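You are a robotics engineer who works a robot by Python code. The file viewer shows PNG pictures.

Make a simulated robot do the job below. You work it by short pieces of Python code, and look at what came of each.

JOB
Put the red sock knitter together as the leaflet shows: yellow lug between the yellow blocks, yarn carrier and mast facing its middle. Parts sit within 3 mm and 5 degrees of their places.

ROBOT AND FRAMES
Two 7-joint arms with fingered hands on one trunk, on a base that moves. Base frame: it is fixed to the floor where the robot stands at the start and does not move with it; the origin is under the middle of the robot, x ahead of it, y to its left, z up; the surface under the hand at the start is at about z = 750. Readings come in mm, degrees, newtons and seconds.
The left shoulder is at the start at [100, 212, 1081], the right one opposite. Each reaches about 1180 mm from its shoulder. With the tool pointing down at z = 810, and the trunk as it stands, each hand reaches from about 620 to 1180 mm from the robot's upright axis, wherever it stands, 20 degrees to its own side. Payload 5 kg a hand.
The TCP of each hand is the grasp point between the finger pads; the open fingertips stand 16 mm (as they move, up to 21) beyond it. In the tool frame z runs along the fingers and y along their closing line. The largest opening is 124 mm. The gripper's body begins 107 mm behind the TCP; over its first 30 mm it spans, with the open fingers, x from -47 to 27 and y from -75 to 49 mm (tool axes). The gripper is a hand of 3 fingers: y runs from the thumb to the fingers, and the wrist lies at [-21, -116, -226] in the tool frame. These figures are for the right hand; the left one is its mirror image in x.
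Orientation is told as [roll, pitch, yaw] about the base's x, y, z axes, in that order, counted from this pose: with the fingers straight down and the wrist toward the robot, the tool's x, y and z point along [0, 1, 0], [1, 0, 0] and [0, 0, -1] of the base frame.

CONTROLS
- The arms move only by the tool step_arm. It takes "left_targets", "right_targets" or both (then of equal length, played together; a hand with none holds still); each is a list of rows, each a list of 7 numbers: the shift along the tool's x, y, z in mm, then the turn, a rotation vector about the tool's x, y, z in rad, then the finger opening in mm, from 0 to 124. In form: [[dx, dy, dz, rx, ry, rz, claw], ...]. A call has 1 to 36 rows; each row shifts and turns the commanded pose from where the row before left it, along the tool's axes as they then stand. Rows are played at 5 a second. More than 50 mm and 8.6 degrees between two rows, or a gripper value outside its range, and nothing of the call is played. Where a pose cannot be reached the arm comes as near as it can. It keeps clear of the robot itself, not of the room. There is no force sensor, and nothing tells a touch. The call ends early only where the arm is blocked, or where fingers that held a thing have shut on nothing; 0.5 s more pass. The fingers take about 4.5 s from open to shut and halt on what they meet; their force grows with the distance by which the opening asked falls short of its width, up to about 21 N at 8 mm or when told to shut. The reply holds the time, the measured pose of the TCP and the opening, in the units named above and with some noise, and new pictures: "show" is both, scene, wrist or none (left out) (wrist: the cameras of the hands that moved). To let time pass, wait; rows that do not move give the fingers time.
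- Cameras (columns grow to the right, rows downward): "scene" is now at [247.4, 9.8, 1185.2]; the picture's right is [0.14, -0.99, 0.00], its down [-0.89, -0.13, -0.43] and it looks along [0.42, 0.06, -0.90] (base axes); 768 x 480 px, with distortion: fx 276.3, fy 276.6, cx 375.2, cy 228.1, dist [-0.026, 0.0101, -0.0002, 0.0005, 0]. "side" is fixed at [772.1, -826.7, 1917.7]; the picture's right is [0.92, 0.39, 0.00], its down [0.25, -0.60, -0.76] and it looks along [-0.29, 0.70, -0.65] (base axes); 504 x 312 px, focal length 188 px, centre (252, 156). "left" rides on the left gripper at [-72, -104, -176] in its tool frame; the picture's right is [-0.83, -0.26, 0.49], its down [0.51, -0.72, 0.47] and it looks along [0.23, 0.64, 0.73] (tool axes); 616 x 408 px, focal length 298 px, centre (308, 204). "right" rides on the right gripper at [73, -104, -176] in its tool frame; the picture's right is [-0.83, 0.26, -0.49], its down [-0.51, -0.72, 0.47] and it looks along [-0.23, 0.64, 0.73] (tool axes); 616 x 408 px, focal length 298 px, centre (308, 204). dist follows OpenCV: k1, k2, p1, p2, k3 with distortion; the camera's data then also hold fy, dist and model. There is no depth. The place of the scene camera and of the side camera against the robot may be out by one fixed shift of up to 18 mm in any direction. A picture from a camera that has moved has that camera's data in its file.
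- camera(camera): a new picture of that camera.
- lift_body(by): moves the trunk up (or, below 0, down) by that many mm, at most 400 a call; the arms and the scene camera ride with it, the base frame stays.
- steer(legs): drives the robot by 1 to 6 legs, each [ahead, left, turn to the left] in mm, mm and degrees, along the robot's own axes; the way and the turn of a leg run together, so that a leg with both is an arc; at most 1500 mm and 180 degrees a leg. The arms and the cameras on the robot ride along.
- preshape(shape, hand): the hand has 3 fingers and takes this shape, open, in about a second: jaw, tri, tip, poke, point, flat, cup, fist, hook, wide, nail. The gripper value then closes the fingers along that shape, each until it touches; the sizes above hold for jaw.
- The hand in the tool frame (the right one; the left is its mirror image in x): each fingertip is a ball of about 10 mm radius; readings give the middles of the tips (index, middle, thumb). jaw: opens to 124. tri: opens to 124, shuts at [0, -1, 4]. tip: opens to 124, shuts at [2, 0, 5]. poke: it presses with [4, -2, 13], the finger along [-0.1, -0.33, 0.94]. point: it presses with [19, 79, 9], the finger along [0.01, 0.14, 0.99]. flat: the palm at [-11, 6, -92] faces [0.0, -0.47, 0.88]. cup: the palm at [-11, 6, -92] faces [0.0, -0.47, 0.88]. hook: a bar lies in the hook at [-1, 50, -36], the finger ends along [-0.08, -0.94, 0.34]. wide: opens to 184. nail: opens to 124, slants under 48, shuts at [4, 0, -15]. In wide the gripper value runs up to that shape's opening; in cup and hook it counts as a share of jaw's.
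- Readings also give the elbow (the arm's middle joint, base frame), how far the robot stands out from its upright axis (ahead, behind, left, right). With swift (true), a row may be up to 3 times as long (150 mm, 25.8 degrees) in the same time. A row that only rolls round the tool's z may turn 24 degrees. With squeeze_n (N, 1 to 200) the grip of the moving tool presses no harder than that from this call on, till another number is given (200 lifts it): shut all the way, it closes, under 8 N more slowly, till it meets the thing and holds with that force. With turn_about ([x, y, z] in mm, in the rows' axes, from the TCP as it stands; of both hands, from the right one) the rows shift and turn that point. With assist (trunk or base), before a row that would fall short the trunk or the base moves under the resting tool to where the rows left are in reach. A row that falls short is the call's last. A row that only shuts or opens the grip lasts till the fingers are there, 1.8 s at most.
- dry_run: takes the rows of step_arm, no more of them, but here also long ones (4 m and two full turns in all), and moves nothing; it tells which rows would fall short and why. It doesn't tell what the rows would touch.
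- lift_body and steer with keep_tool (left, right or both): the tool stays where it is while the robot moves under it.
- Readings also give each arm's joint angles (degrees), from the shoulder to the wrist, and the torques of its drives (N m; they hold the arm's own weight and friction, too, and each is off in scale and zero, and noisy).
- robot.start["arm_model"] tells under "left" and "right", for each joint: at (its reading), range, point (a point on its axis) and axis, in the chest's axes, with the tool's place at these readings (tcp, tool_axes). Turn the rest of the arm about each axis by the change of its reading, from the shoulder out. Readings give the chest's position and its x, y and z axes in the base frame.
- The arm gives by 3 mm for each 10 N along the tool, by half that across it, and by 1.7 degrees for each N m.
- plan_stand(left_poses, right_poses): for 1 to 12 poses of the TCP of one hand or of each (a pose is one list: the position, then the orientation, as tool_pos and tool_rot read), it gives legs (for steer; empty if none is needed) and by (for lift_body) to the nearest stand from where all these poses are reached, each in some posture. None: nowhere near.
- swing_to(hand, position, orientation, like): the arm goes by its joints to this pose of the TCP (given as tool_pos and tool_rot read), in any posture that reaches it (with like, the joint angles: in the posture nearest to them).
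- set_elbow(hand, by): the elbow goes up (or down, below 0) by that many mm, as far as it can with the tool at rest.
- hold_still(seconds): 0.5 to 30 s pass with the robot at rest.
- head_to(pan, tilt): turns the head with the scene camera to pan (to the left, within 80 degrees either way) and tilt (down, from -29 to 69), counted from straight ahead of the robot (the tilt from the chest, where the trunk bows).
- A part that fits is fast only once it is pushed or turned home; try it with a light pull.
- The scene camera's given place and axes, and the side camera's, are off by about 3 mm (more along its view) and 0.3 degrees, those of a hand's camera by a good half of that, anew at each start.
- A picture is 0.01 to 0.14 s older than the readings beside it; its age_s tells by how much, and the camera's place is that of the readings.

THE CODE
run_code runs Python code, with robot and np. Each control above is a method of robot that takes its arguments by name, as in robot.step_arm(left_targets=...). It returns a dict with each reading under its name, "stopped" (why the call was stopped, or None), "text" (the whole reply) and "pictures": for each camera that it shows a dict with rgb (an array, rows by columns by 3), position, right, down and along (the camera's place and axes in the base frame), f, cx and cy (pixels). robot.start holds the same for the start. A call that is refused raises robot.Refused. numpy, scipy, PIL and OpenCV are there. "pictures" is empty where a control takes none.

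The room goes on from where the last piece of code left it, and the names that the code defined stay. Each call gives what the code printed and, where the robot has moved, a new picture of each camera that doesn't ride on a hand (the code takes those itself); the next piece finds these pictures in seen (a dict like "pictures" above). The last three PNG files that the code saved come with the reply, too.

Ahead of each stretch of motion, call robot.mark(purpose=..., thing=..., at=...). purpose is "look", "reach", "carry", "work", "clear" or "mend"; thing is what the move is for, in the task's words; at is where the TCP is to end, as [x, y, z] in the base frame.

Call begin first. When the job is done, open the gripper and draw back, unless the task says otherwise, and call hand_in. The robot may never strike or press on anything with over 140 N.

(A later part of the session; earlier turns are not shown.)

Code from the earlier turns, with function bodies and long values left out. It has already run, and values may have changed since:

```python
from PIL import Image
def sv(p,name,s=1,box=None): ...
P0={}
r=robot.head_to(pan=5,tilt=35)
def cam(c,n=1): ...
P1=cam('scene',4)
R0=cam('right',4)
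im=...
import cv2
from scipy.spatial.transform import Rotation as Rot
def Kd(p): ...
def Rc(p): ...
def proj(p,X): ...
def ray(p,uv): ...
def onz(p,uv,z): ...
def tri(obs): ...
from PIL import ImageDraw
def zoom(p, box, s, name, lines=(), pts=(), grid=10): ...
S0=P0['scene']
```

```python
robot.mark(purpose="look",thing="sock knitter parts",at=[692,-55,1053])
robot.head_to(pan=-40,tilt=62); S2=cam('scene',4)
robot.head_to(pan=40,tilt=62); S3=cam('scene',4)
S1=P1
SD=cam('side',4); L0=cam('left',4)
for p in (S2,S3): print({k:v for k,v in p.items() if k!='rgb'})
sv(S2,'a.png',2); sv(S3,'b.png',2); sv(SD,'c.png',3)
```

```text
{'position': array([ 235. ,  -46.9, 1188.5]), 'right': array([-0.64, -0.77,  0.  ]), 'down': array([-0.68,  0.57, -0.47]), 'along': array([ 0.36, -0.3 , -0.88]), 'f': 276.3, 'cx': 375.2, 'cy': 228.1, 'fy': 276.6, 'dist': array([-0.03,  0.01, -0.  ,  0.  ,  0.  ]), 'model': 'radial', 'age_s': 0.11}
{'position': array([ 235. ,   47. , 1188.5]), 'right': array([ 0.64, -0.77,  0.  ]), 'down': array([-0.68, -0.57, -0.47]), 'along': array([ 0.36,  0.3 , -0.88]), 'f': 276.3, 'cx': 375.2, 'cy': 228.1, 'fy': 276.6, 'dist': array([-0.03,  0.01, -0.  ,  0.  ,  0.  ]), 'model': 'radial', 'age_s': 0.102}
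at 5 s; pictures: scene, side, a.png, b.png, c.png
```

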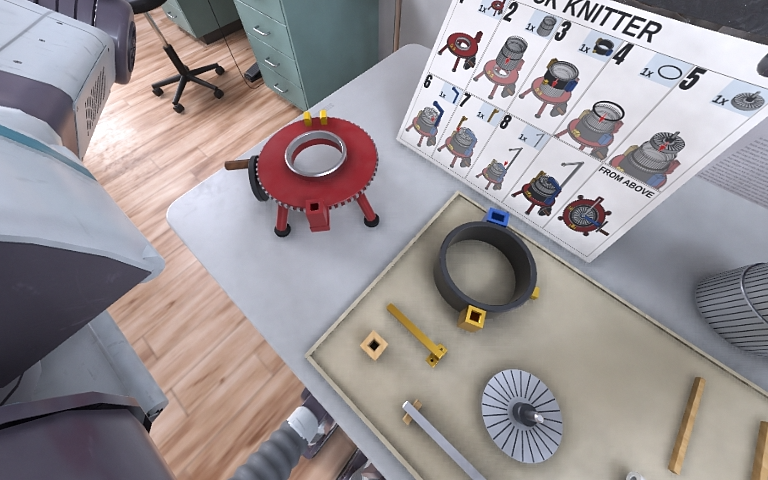

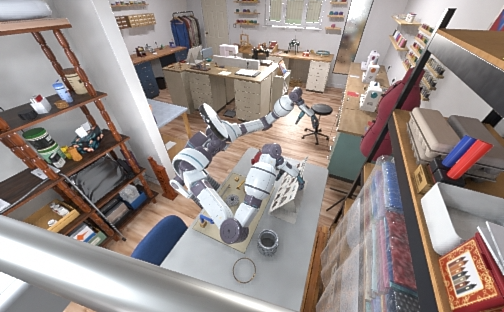

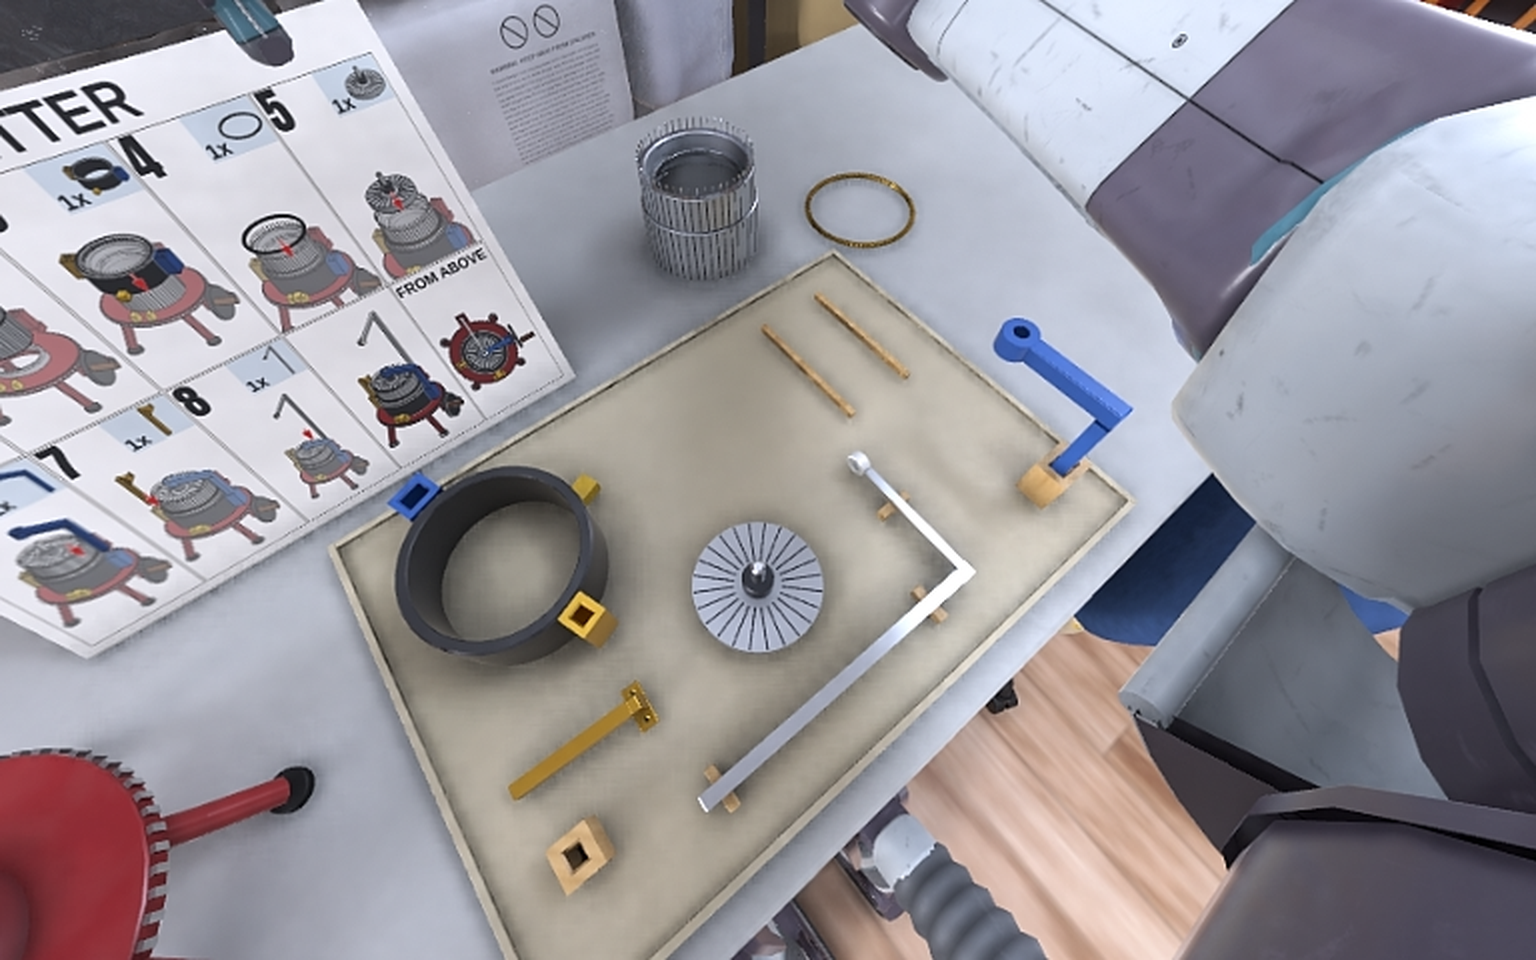

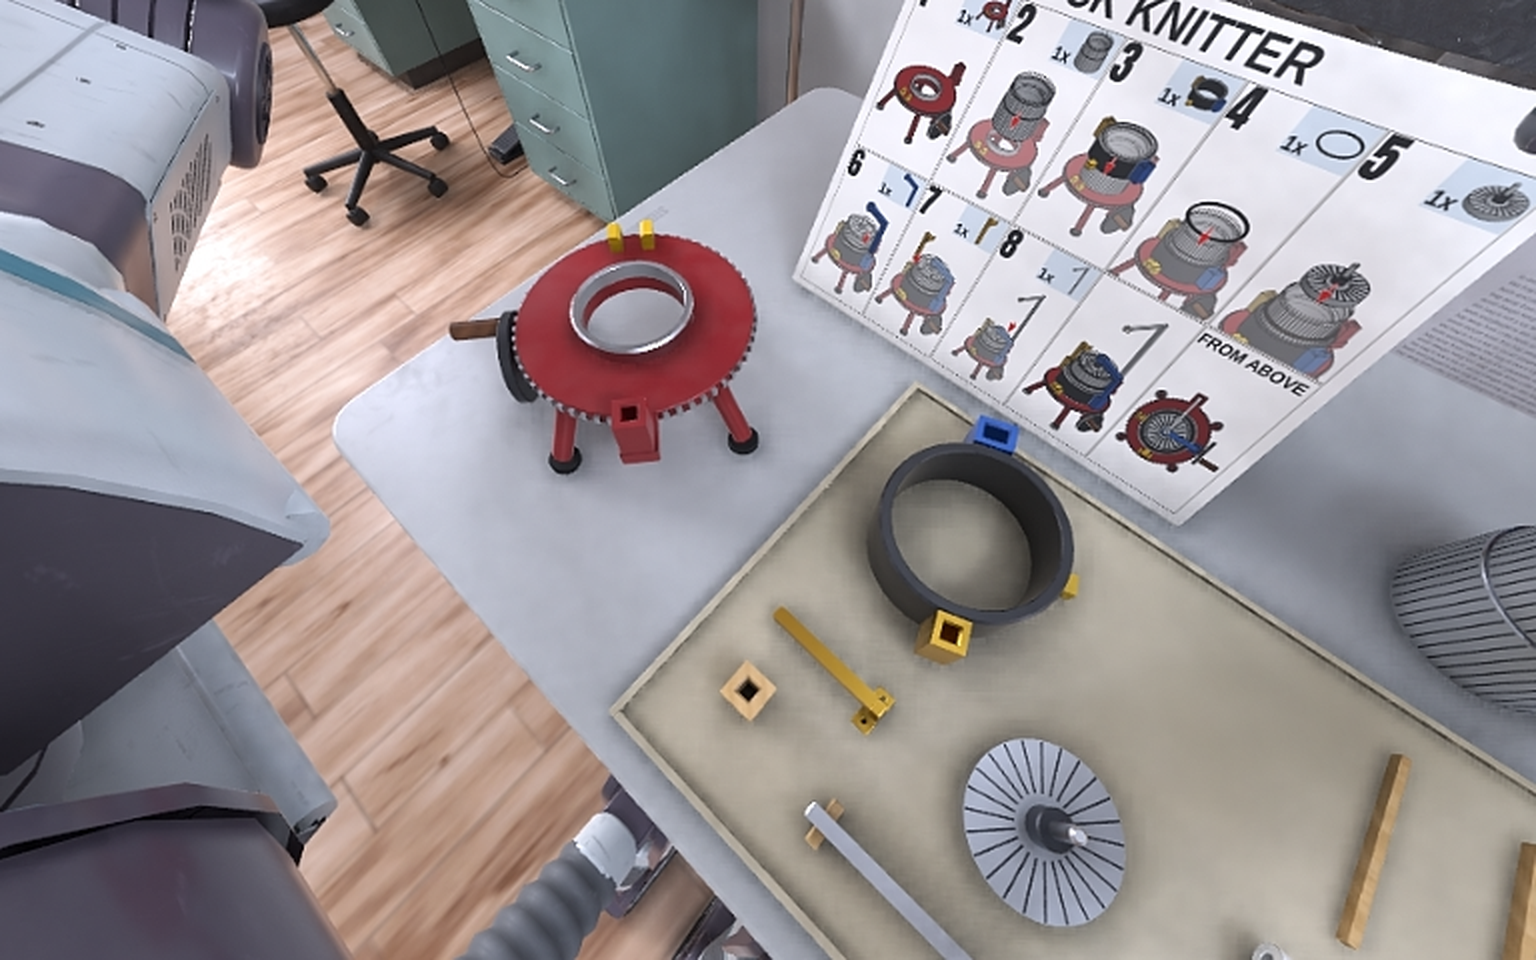

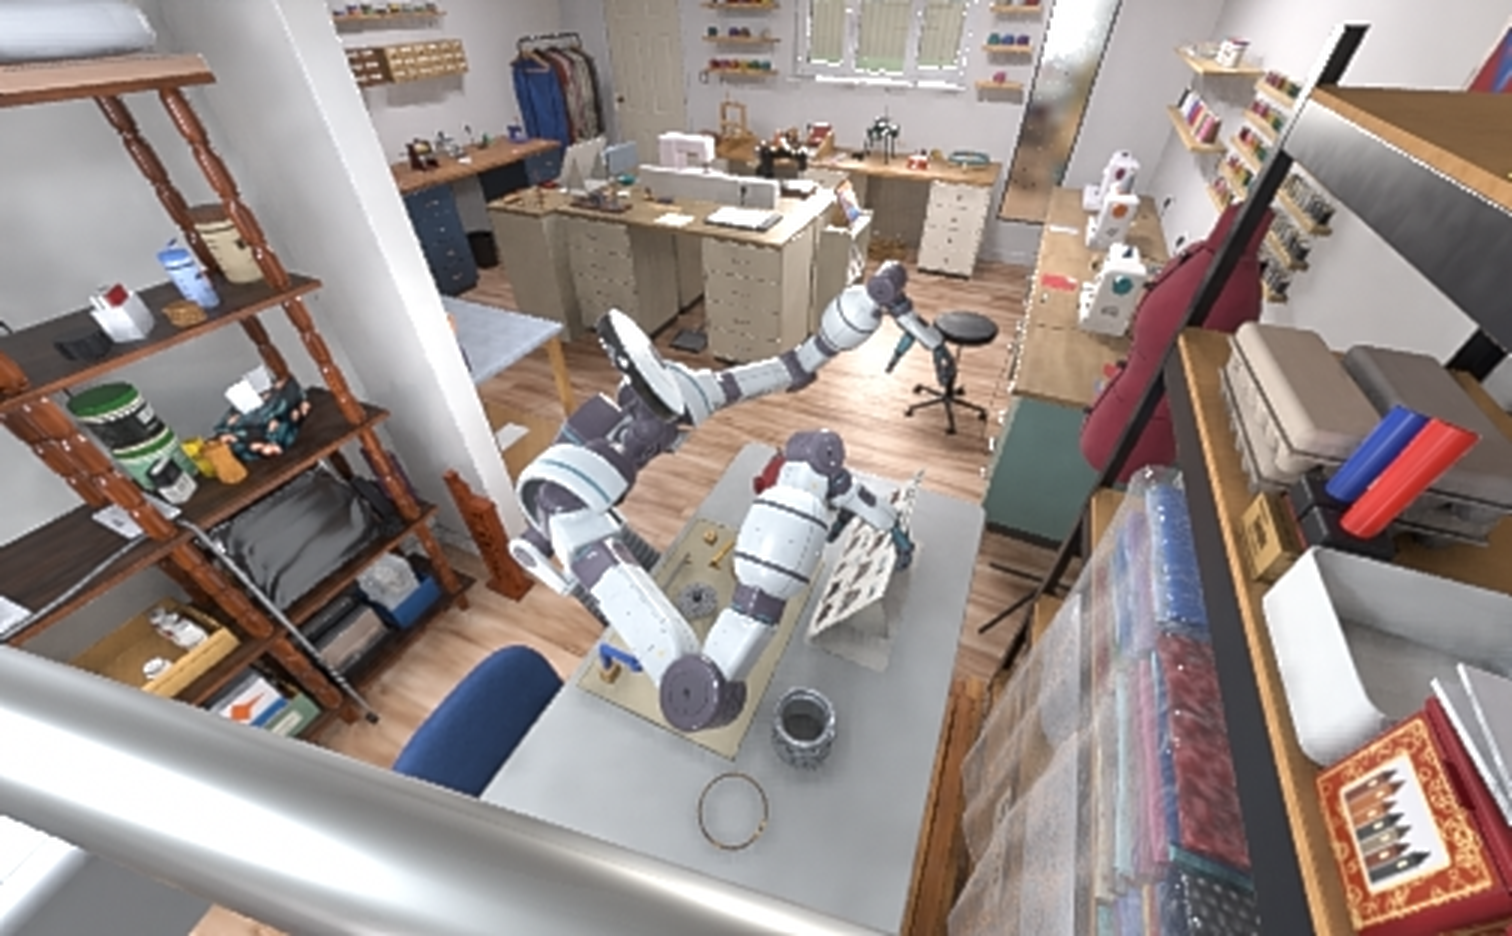

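```python
for n,a,z in [('pillar foot',(520/3,545/3),0),('wood foot',(517/3,600/3),0),('wood foot2',(533/3,583/3),0),('shelf foot',(465/3,608/3),0),('shelf foot2',(352/3,720/3),0),('stick',(373/3,718/3),0),('blue table corner',(562/3,326/3),720),('blue table',(480/3,385/3),720),('leg',(572/3,418/3),0),('chair',(515/3,648/3),480),('chair',(395/3,770/3),480),('green desk',(985/3,530/3),0),('stool',(950/3,410/3),0),('desk',(780/3,370/3),0),('wall foot',(430/3,535/3),0),('wall foot',(470/3,552/3),0)]:
    print(n,onz(SD,a,z))
AM=robot.start['arm_model']
R00=np.array([[0,1,0],[1,0,0],[0,0,-1.]]).T
def rpy2R(rpy): return Rot.from_euler('xyz',rpy,degrees=True).as_matrix()@R00
def R2rpy(R): return Rot.from_matrix(R@R00.T).as_euler('xyz',degrees=True)
def rotv(a,t):
    Kx=np.array([[0,-a[2],a[1]],[a[2],0,-a[0]],[-a[1],a[0],0]]); return np.eye(3)+np.sin(t)*Kx+(1-np.cos(t))*Kx@Kx
def fk(h,q,cp,cA):
    m=AM[h]; R=np.eye(3); t=np.zeros(3); pts=[]; axs=[]
    for i in range(7):
        a=np.array(m['axis'][i]); a=a/np.linalg.norm(a); p=np.array(m['point'][i])
        pts.append(R@p+t); axs.append(R@a)
        Ri=rotv(a,np.radians(q[i]-m['at'][i])); t=t+R@(p-Ri@p); R=R@Ri
    C=np.array(cA).T
    return C@(R@np.array(m['tcp'])+t)+cp, C@R@np.array(m['tool_axes']).T, np.array(pts)@C.T+cp, np.array(axs)@C.T
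st=robot.start
for h in ['left','right']:
    p,R,pts,_=fk(h,st[h+'_joint angles'],np.array(st['chest position']),st['chest axes']); print(p,R2rpy(R)); print(pts)
print(robot.plan_stand(right_poses=[[685,-350,830,0,0,0],[414,326,950,0,0,60],[585,-513,765,0,0,0],[318,-127,790,0,0,45],[463,13,800,0,0,-30],[250,-365,900,0,0,90]]))
```

```text
pillar foot [-859.36  316.59    0.  ]
wood foot [-668.71   74.57    0.  ]
wood foot2 [-665.47  169.28   -0.  ]
shelf foot [-835.79  -37.95    0.  ]
shelf foot2 [-851.91 -539.38    0.  ]
stick [-791.51 -506.44    0.  ]
blue table corner [-969.74 1019.61  720.  ]
blue table [-952.97  486.63  720.  ]
leg [-1241.89  1209.13     0.  ]
chair [-200.96 -284.25  480.  ]
chair [-242.33 -657.38  480.  ]
green desk [1055.91 1222.1     0.  ]
stool [ 764.88 2141.29    0.  ]
desk [-321.67 2173.6     0.  ]
wall foot [-1279.64   205.1      0.  ]
wall foot [-1035.93   197.78     0.  ]
[ 668.19  538.3  1111.54] [ 0.    0.01 -0.  ]
[[ 100.    126.7  1081.33]
 [ 100.    210.5  1081.33]
 [ 152.14  338.9  1043.7 ]
 [ 296.73  637.    983.57]
 [ 390.89  633.21 1094.81]
 [ 552.38  559.64 1337.02]
 [ 585.49  559.65 1293.12]]
[ 691.44  -55.75 1053.82] [-0.03  0.03 -0.01]
[[ 100.   -129.2  1081.33]
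 [ 100.   -212.9  1081.33]
 [ 220.86 -286.81 1058.45]
 [ 521.11 -435.71 1025.19]
 [ 562.62 -324.33 1109.66]
 [ 575.88  -76.99 1279.38]
 [ 608.91  -77.   1235.38]]
{'stopped': None, 'text': 'legs: [[-75.0, 0.0, 0.0]]\nby: 200.0', 'legs': [[-75.0, 0.0, 0.0]], 'by': 200.0, 'pictures': {}}
at 5 s; pictures: scene, side
```

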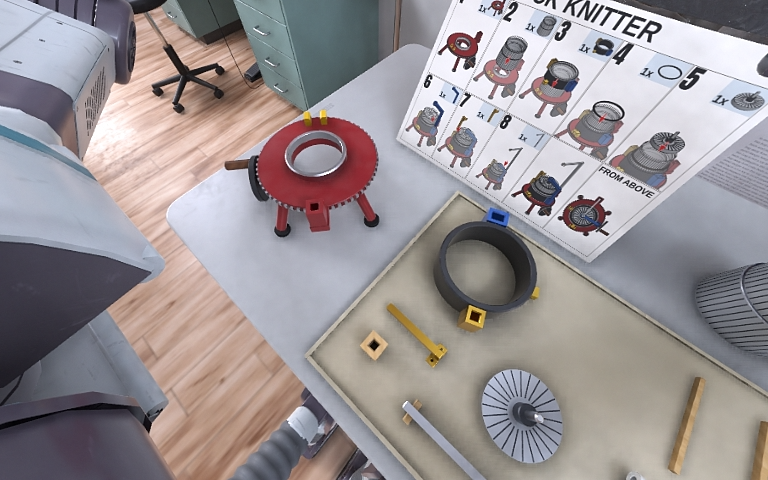

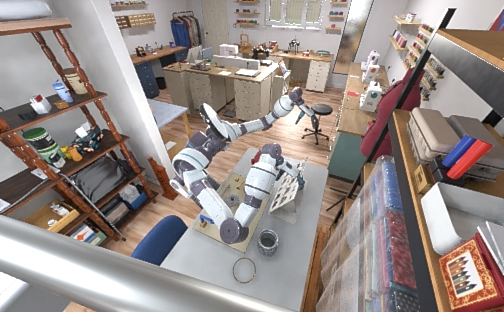

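```python
def tile(ims,name,cols=2):
    w=max(i.width for i in ims);h=max(i.height for i in ims); rows=(len(ims)+cols-1)//cols
    o=Image.new('RGB',(w*cols,h*rows))
    for k,i in enumerate(ims): o.paste(i,((k%cols)*w,(k//cols)*h))
    o.save(name)
def zat(p,X,half,s,**kw):
    u,v=proj(p,X)[0].round().astype(int)
    hx,hy=(half,half) if np.isscalar(half) else half
    return zoom(p,(int(u-hx),int(v-hy),int(u+hx),int(v+hy)),s,None,**kw)
tile([zat(p,[316,35,765],45,9) for p in (S0,S2,S3)]+[zat(SD,[316,35,765],22,18)],'a.png')
tile([zat(p,[260,-365,860],(60,67),6) for p in (S0,S2)]+[zat(SD,[260,-365,840],20,18)]+[zat(S3,[318,-127,770],50,7)],'b.png')
```

```text
at 5 s; pictures: a.png, b.png
```

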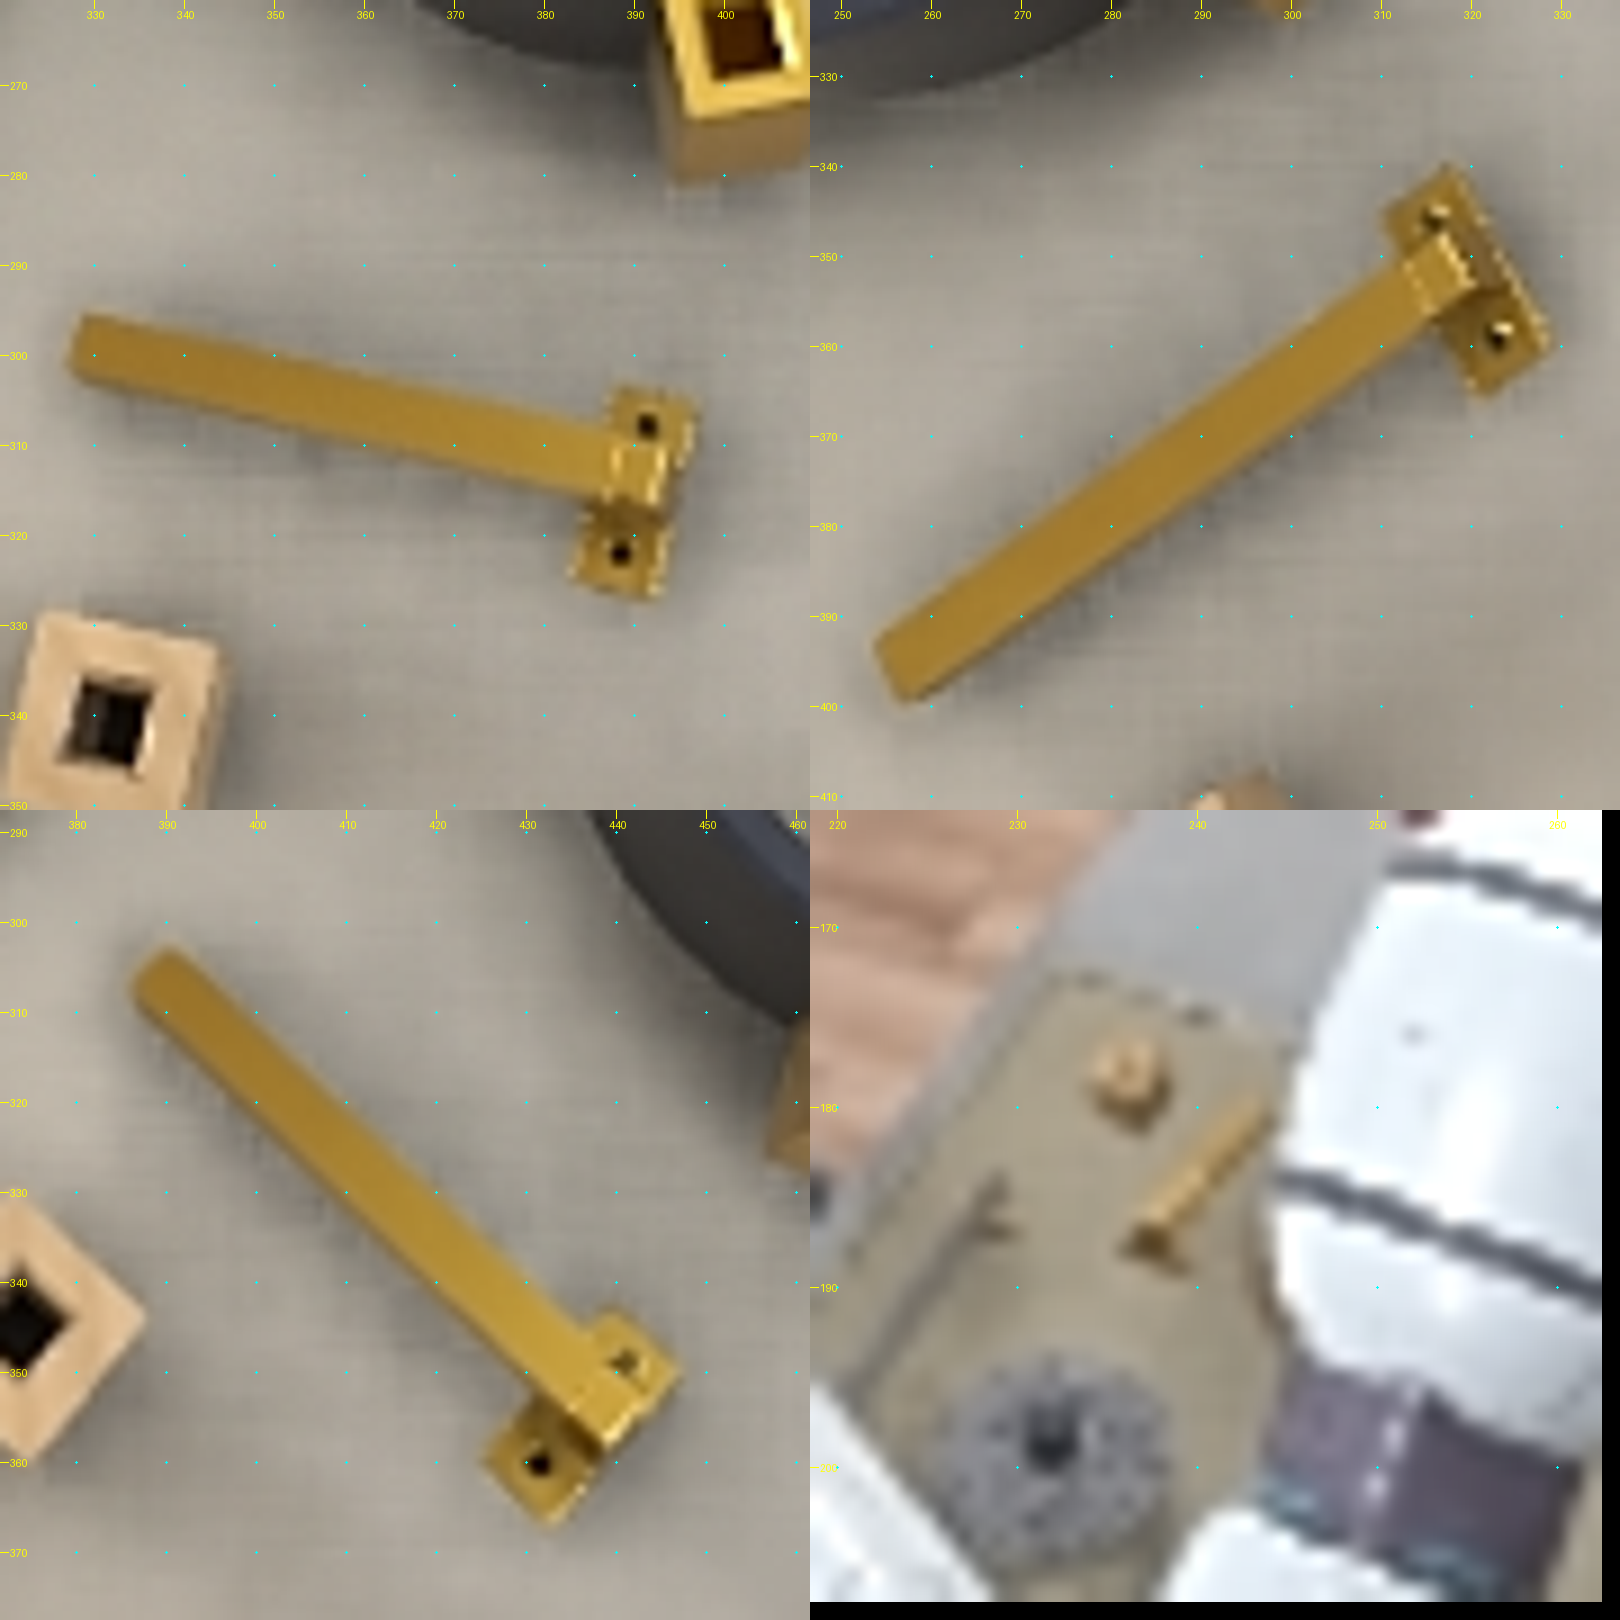

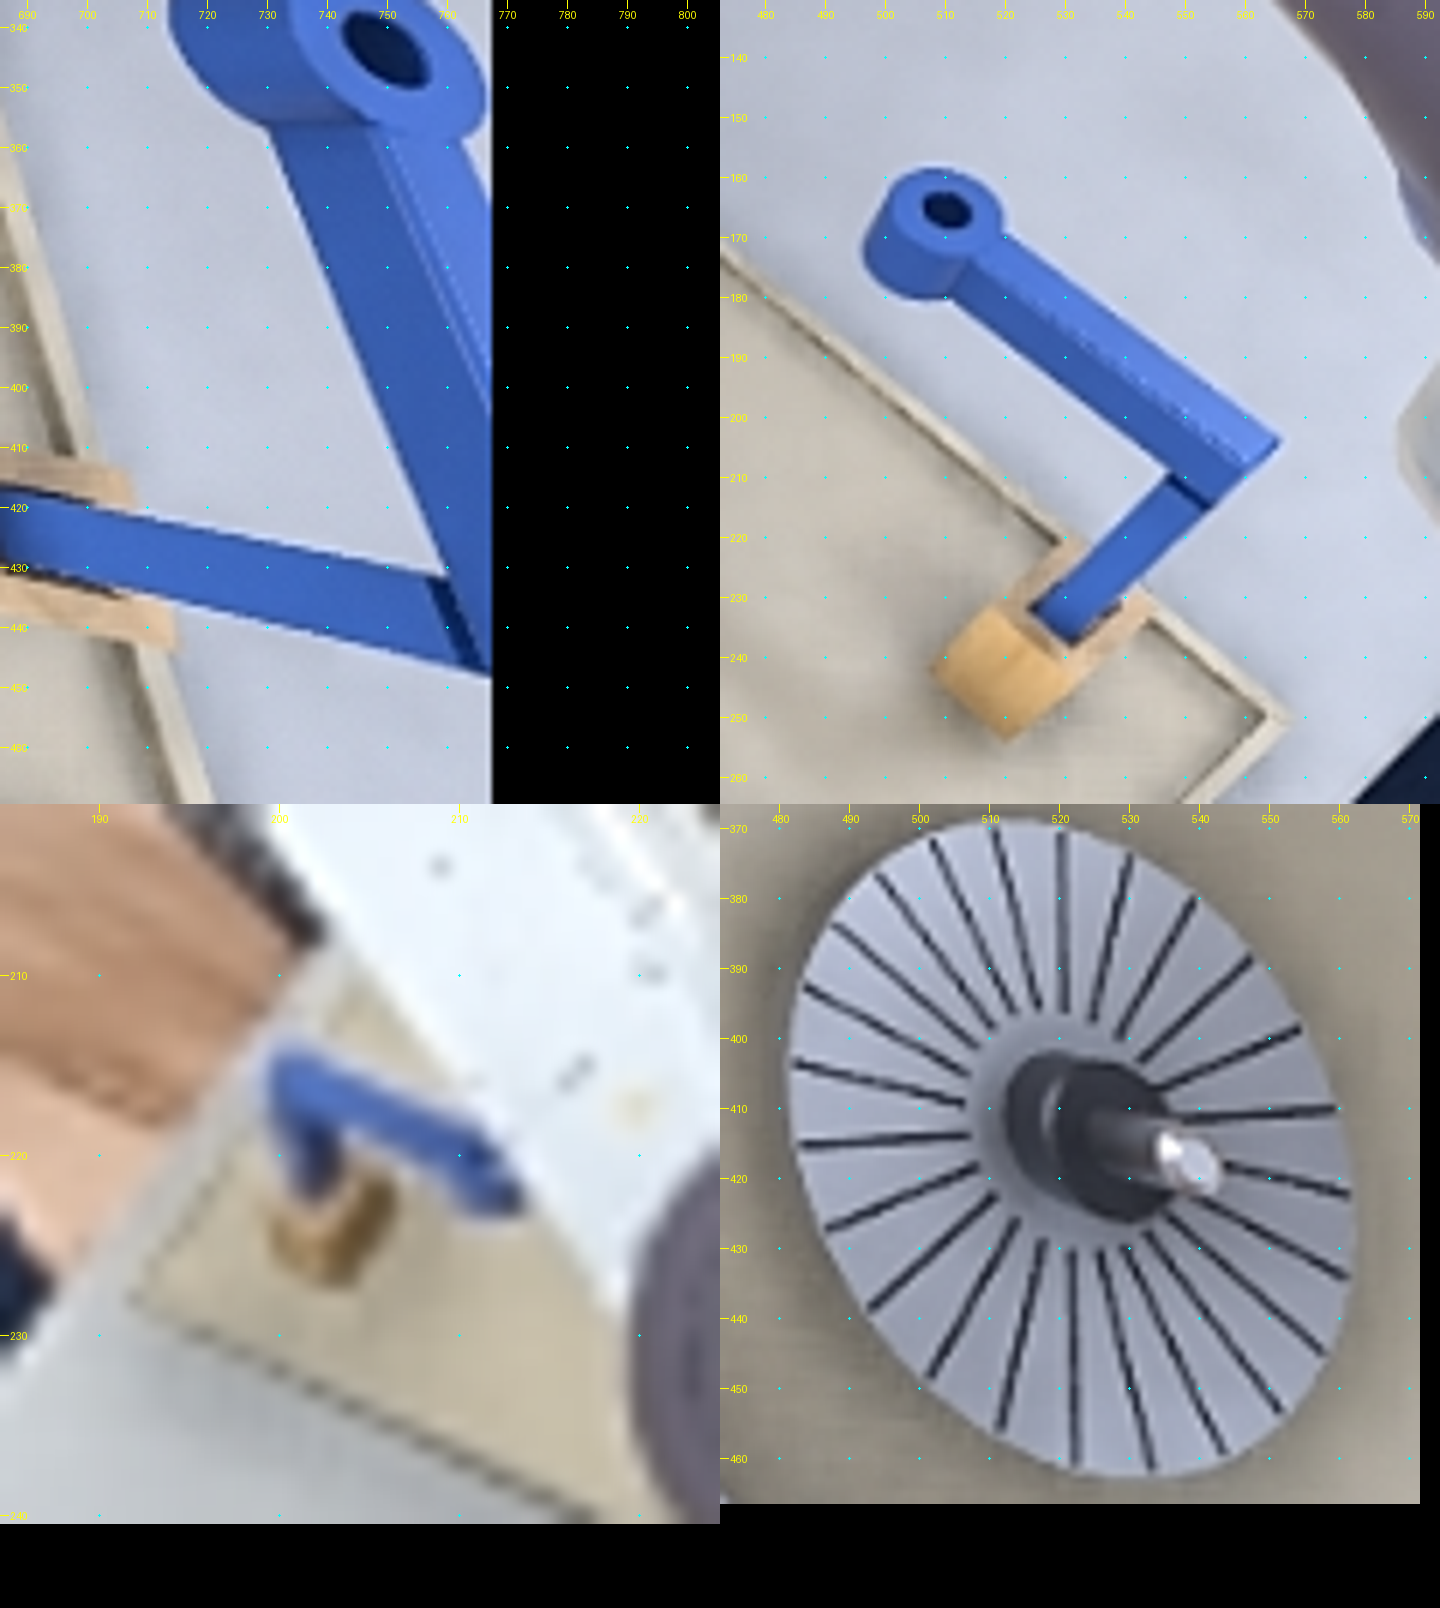

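```python
def ik(h,p,R,cp,cA,q0,it=60,elbow_z=None):
    lo,hi=np.array(AM[h]['range']).T; q=np.array(q0,float)
    for k in range(it):
        t,Rt,pts,axs=fk(h,q,cp,cA)
        e=np.r_[p-t,300*Rot.from_matrix(R@Rt.T).as_rotvec()]
        J=np.r_[np.cross(axs,t-pts).T,300*axs.T]
        if elbow_z is not None:
            Je=np.zeros(7); Je[:3]=np.cross(axs[:3],pts[3]-pts[:3])[:,2]
            J=np.r_[J,0.3*Je[None]]; e=np.r_[e,0.3*(elbow_z-pts[3][2])]
        if np.linalg.norm(e)<0.3: break
        free=np.ones(7)
        for _ in range(2):
            Jf=J*free; dq=np.degrees(Jf.T@np.linalg.solve(Jf@Jf.T+100*np.eye(len(e)),e))
            free[((q>=hi-1e-6)&(dq>0))|((q<=lo+1e-6)&(dq<0))]=0
        m=np.abs(dq).max(); q=np.clip(q+dq*min(1,20/max(m,1e-9)),lo,hi)
    return q,np.linalg.norm(e[:6]),pts
def margin(h,q):
    lo,hi=np.array(AM[h]['range']).T; m=np.minimum(q-lo,hi-q); return m.min(),int(m.argmin())+1
def chest(x,y,hd,lift,bow=20,cx=60):
    Rz=Rot.from_euler('z',hd,degrees=True).as_matrix(); Ry=Rot.from_euler('y',bow,degrees=True).as_matrix()
    return np.array([x,y,0])+Rz@np.array([cx,0,1093+lift]),(Rz@Ry).T
def scan(h,p,R,cp,cA,dzs=(-300,-200,-100,0,100,200)):
    out=[]; q0=np.array(AM[h]['at'])
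    for dz in dzs:
        q,e,pts=ik(h,np.array(p,float),R,cp,cA,q0,elbow_z=cp[2]+dz)
        ok=e<1 and abs(pts[3][2]-cp[2]-dz)<5
        out.append('%3d/j%d'%margin(h,q) if ok else '   -  ')
    return ' '.join(out)
poses=[('cyl',[685,-350,830],20),('cyl up',[600,-350,1000],20),('cylpl',[414,326,930],60),('cylpl hi',[414,326,1040],60),('shell',[463,13,800],-30),('shell',[463,13,800],-10),('shell hi',[463,13,1040],-10),('shellpl',[414,326,900],97),('shellpl hi',[414,326,1040],97),('ring',[585,-513,765],0),('dial',[318,-127,790],45),('blue',[250,-365,880],90),('blue hi',[250,-365,960],90),('bluepl',[370,370,1000],45),('bluepl hi',[370,370,1070],45)]
for stand in [(-100,50,0,200),(-200,50,0,200),(-200,50,0,290),(-280,80,0,200)]:
    print(stand); cp,cA=chest(*stand)
    for n,p,y in poses: print('  %-11s'%n,scan('right',p,rpy2R([0,0,y]),cp,cA))
```

```text
(-100, 50, 0, 200)
  cyl          50/j6  52/j4  52/j4  18/j3    -      -  
  cyl up       27/j6  32/j4  32/j4  32/j4    -      -  
  cylpl        29/j4  29/j4  29/j4  29/j4  25/j2  14/j3
  cylpl hi     17/j6  27/j4  27/j4  27/j4  27/j4  27/j2
  shell         4/j6  10/j6  18/j6  15/j3   0/j3    -  
  shell        17/j4  17/j4  17/j4  13/j3    -      -  
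  shell hi       -      -     6/j6   7/j4   7/j4   7/j4
  shellpl      31/j2  35/j2  34/j2  31/j2  20/j3   4/j3
  shellpl hi   19/j6  30/j2  34/j2  35/j2  32/j2  26/j3
  ring         50/j4  50/j4  50/j4   2/j3    -      -  
  dial          4/j4   4/j4   4/j4    -      -      -  
  blue         16/j4  16/j4  10/j3  16/j4  16/j4   0/j5
  blue hi       9/j6  12/j4  12/j4  12/j4  12/j4  12/j4
  bluepl       14/j6  23/j6  25/j2  24/j2  21/j2  15/j2
  bluepl hi     4/j6  15/j6  23/j2  24/j2  24/j2  20/j2
(-200, 50, 0, 200)
  cyl          49/j6  64/j6  55/j3  16/j3    -      -  
  cyl up       26/j6  42/j6  48/j4  44/j3   7/j3    -  
  cylpl        29/j2  34/j2  34/j2  32/j2  24/j3   8/j3
  cylpl hi     20/j6  30/j2  34/j2  35/j2  32/j2  25/j3
  shell        11/j6  17/j6  25/j6  17/j3   0/j3    -  
  shell        24/j6  29/j4  29/j4  17/j3   0/j3    -  
  shell hi       -     4/j6  13/j6  20/j4  20/j4  19/j3
  shellpl      26/j2  32/j2  33/j2  29/j2  16/j3    -  
  shellpl hi   14/j6  28/j2  33/j2  34/j2  31/j2   8/j5
  ring         59/j6  65/j4  54/j3   3/j3    -      -  
  dial         15/j4  15/j4  15/j4   5/j3    -      -  
  blue         18/j6  26/j4    -    26/j4  25/j5    -  
  blue hi      10/j6  22/j4    -    22/j4  22/j4   8/j5
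  bluepl       19/j2  25/j2  27/j2  27/j2  23/j2  16/j2
  bluepl hi    10/j6  21/j6  26/j2  27/j2  26/j2  22/j2
(-200, 50, 0, 290)
  cyl          60/j2  63/j4  36/j3    -      -      -  
  cyl up       39/j6  50/j4  50/j4  31/j3    -      -  
  cylpl        32/j2  34/j2  32/j2  25/j3   9/j3    -  
  cylpl hi     27/j2  33/j2  35/j2  33/j2  27/j3  11/j3
  shell        20/j6  26/j6  22/j3   2/j3    -      -  
  shell        33/j6  37/j4  22/j3   1/j3    -      -  
  shell hi      7/j6  14/j6  22/j4  22/j4  22/j4   7/j3
  shellpl      29/j2  32/j2  30/j2  20/j3    -      -  
  shellpl hi   24/j2  31/j2  33/j2  32/j2  24/j3    -  
  ring         67/j4  67/j4  28/j3    -      -      -  
  dial         23/j4  23/j4  22/j3    -      -      -  
  blue         27/j6  31/j4  31/j4    -      -      -  
  blue hi      19/j6  26/j4    -    26/j4  24/j5    -  
  bluepl       24/j2  27/j2  27/j2  24/j2  17/j2   4/j2
  bluepl hi    20/j2  26/j2  27/j2  26/j2  22/j2  14/j2
(-280, 80, 0, 200)
  cyl            -    48/j4  48/j4   0/j5    -      -  
  cyl up       21/j6  41/j6  56/j6  45/j3   8/j3    -  
  cylpl        28/j2  35/j2  36/j2  34/j2  21/j3   0/j3
  cylpl hi     18/j2  31/j2  36/j2  37/j2  34/j2  19/j3
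  shell        17/j6  23/j6  32/j6  18/j3    -      -  
  shell        30/j6  37/j6  38/j3  18/j3    -      -  
  shell hi      3/j6  11/j6  20/j6  30/j4  30/j4  15/j3
  shellpl      23/j2  32/j2  33/j2  30/j2    -      -  
  shellpl hi    2/j2  26/j2  33/j2  34/j2  30/j5    -  
  ring         57/j4  57/j4  44/j3    -      -      -  
  dial         25/j4  25/j4  25/j4  10/j3    -      -  
  blue         15/j6  31/j6  38/j4  11/j3    -      -  
  blue hi       6/j6  23/j6  35/j4  14/j3    -      -  
  bluepl       20/j2  28/j2  31/j2  31/j2  27/j2  19/j3
  bluepl hi    12/j2  24/j2  30/j2  31/j2  30/j2  25/j2
at 5 s; pictures: none, as the robot has not moved
```

```python
print('TL',tri([(S1,(248.7,168.7)),(L0,(537,104.7))]))
print('BL',tri([(S1,(246.3,319.7)),(L0,(607,311)),(S0,(258,143))]))
print('BR',tri([(S1,(459.3,343.5)),(S0,(469.5,171.3)),(S2,(288,188)),(S3,(589.5,262.5))]))
print('TR',tri([(S1,(474.5,180)),(S2,(176,-2))]))
print('table far corner',onz(S1,(236,227),750),onz(L0,(375,201),750))
print('blue eye',tri([(S0,(749.7,343.7)),(S2,(510.3,165.4))]))
print('pin top',tri([(S0,(484.2,313.7)),(S3,(538.8,418.2)),(S2,(379,284))]))
```

```text
TL (array([ 759.02,  300.31, 1015.  ]), [[-0.8, 1.4], [0.2, -3.5]])
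BL (array([608.59, 305.15, 750.95]), [[-0.3, 0.5], [-0.1, -1.0], [-0.2, 0.0]])
BR (array([ 594.51, -123.55,  751.98]), [[0.2, -0.1], [-0.3, 0.9], [-1.1, -1.3], [-0.7, 0.8]])
TR (array([ 763.97, -131.36, 1007.84]), [[-0.8, 0.8], [0.1, -1.7]])
table far corner [928.94 493.89 750.  ] [938.77 492.4  750.  ]
blue eye (array([ 314.9 , -371.05,  878.26]), [[-0.1, 0.6], [-0.2, -0.4]])
pin top (array([ 318.66, -122.5 ,  816.47]), [[0.1, 0.6], [-0.7, 0.8], [-0.9, -1.0]])
at 5 s; pictures: none, as the robot has not moved
```

```python
robot.mark(purpose="reach",thing="needle cylinder",at=[685,-350,830])
robot.head_to(pan=0,tilt=48)
r=robot.steer(legs=[[-200,60,0]]); print(r['text'])
S4=cam('scene',4); R4=cam('right',4); L4=cam('left',4)
if r['stopped'] is None:
    r=robot.lift_body(by=200); print(r['text'])
    S5=cam('scene',4); R5=cam('right',4); L5=cam('left',4)
    sv(S4,'a.png',2); sv(S5,'b.png',2); tile([Image.fromarray(p['rgb']) for p in (L4,R4,L5,R5)],'c.png')
```

```text
t: 8.6
left_tool_pos: [467.7, 600.2, 1111.3]
left_tool_rot: [0.0, -0.1, 0.0]
left_width: 123.7
left_shape: jaw
left_fingertips: [[-9.3, 70.5, 4.1], [15.8, 70.6, 5.7], [0.5, -72.3, 2.3]]
left_joint angles: [90.5, 63.4, -4.6, 103.6, 67.5, -108.6, 15.0]
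left_joint torques: [25.03, 17.53, 12.61, 3.05, -0.28, 1.44, 0.14]
left_elbow: [97.7, 699.3, 979.6]
right_tool_pos: [490.6, 6.4, 1053.7]
right_tool_rot: [0.0, -0.1, 0.0]
right_width: 123.6
right_shape: jaw
right_fingertips: [[8.6, 70.6, 3.6], [-15.6, 71.5, 5.0], [-0.4, -71.5, 1.9]]
right_joint angles: [115.7, 31.0, -50.1, 118.5, 57.2, -115.2, 65.5]
right_joint torques: [25.08, -10.73, 12.27, -3.58, -0.76, 0.4, 0.31]
right_elbow: [321.3, -372.8, 1023.7]
trunk travel left (down, up): [-270.0, 293.0]
robot x, y, heading: [-201.1, 58.8, -0.1]
stands out: [788.0, 298.0, 726.0, 526.0]
chest position: [-115.1, 59.5, 1092.0]
chest axes: [[0.8046, 0.0003, -0.5938], [-0.0002, 1.0, 0.0001], [0.5938, 0.0, 0.8046]]
head pan, tilt: [-0.1, 47.9]
t: 11.6
left_tool_pos: [468.9, 599.7, 1309.9]
left_tool_rot: [-0.1, 0.3, 0.0]
left_width: 123.7
left_shape: jaw
left_fingertips: [[-9.3, 70.5, 4.1], [15.8, 70.6, 5.7], [0.5, -72.3, 2.3]]
left_joint angles: [83.8, 61.6, -11.5, 98.5, 65.4, -106.8, 13.6]
left_joint torques: [27.95, 14.81, 12.93, 4.85, -0.17, 1.59, 0.22]
left_elbow: [80.6, 689.3, 1193.5]
right_tool_pos: [492.0, 5.6, 1252.1]
right_tool_rot: [0.0, 0.3, 0.0]
right_width: 123.6
right_shape: jaw
right_fingertips: [[8.6, 70.6, 3.6], [-15.6, 71.5, 5.0], [-0.4, -71.5, 1.9]]
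right_joint angles: [100.7, 28.1, -47.1, 113.0, 52.5, -115.1, 59.5]
right_joint torques: [26.3, -10.55, 12.08, -1.51, -0.72, 0.42, 0.31]
right_elbow: [289.4, -353.6, 1205.1]
trunk travel left (down, up): [-470.0, 93.0]
robot x, y, heading: [-201.2, 58.8, -0.1]
stands out: [788.0, 260.0, 716.0, 505.0]
chest position: [-156.6, 60.7, 1285.3]
chest axes: [[0.9156, 0.0002, -0.4021], [-0.0002, 1.0, 0.0], [0.4021, 0.0001, 0.9156]]
head pan, tilt: [-0.1, 47.9]
at 12 s; pictures: scene, side, a.png, b.png, c.png
```

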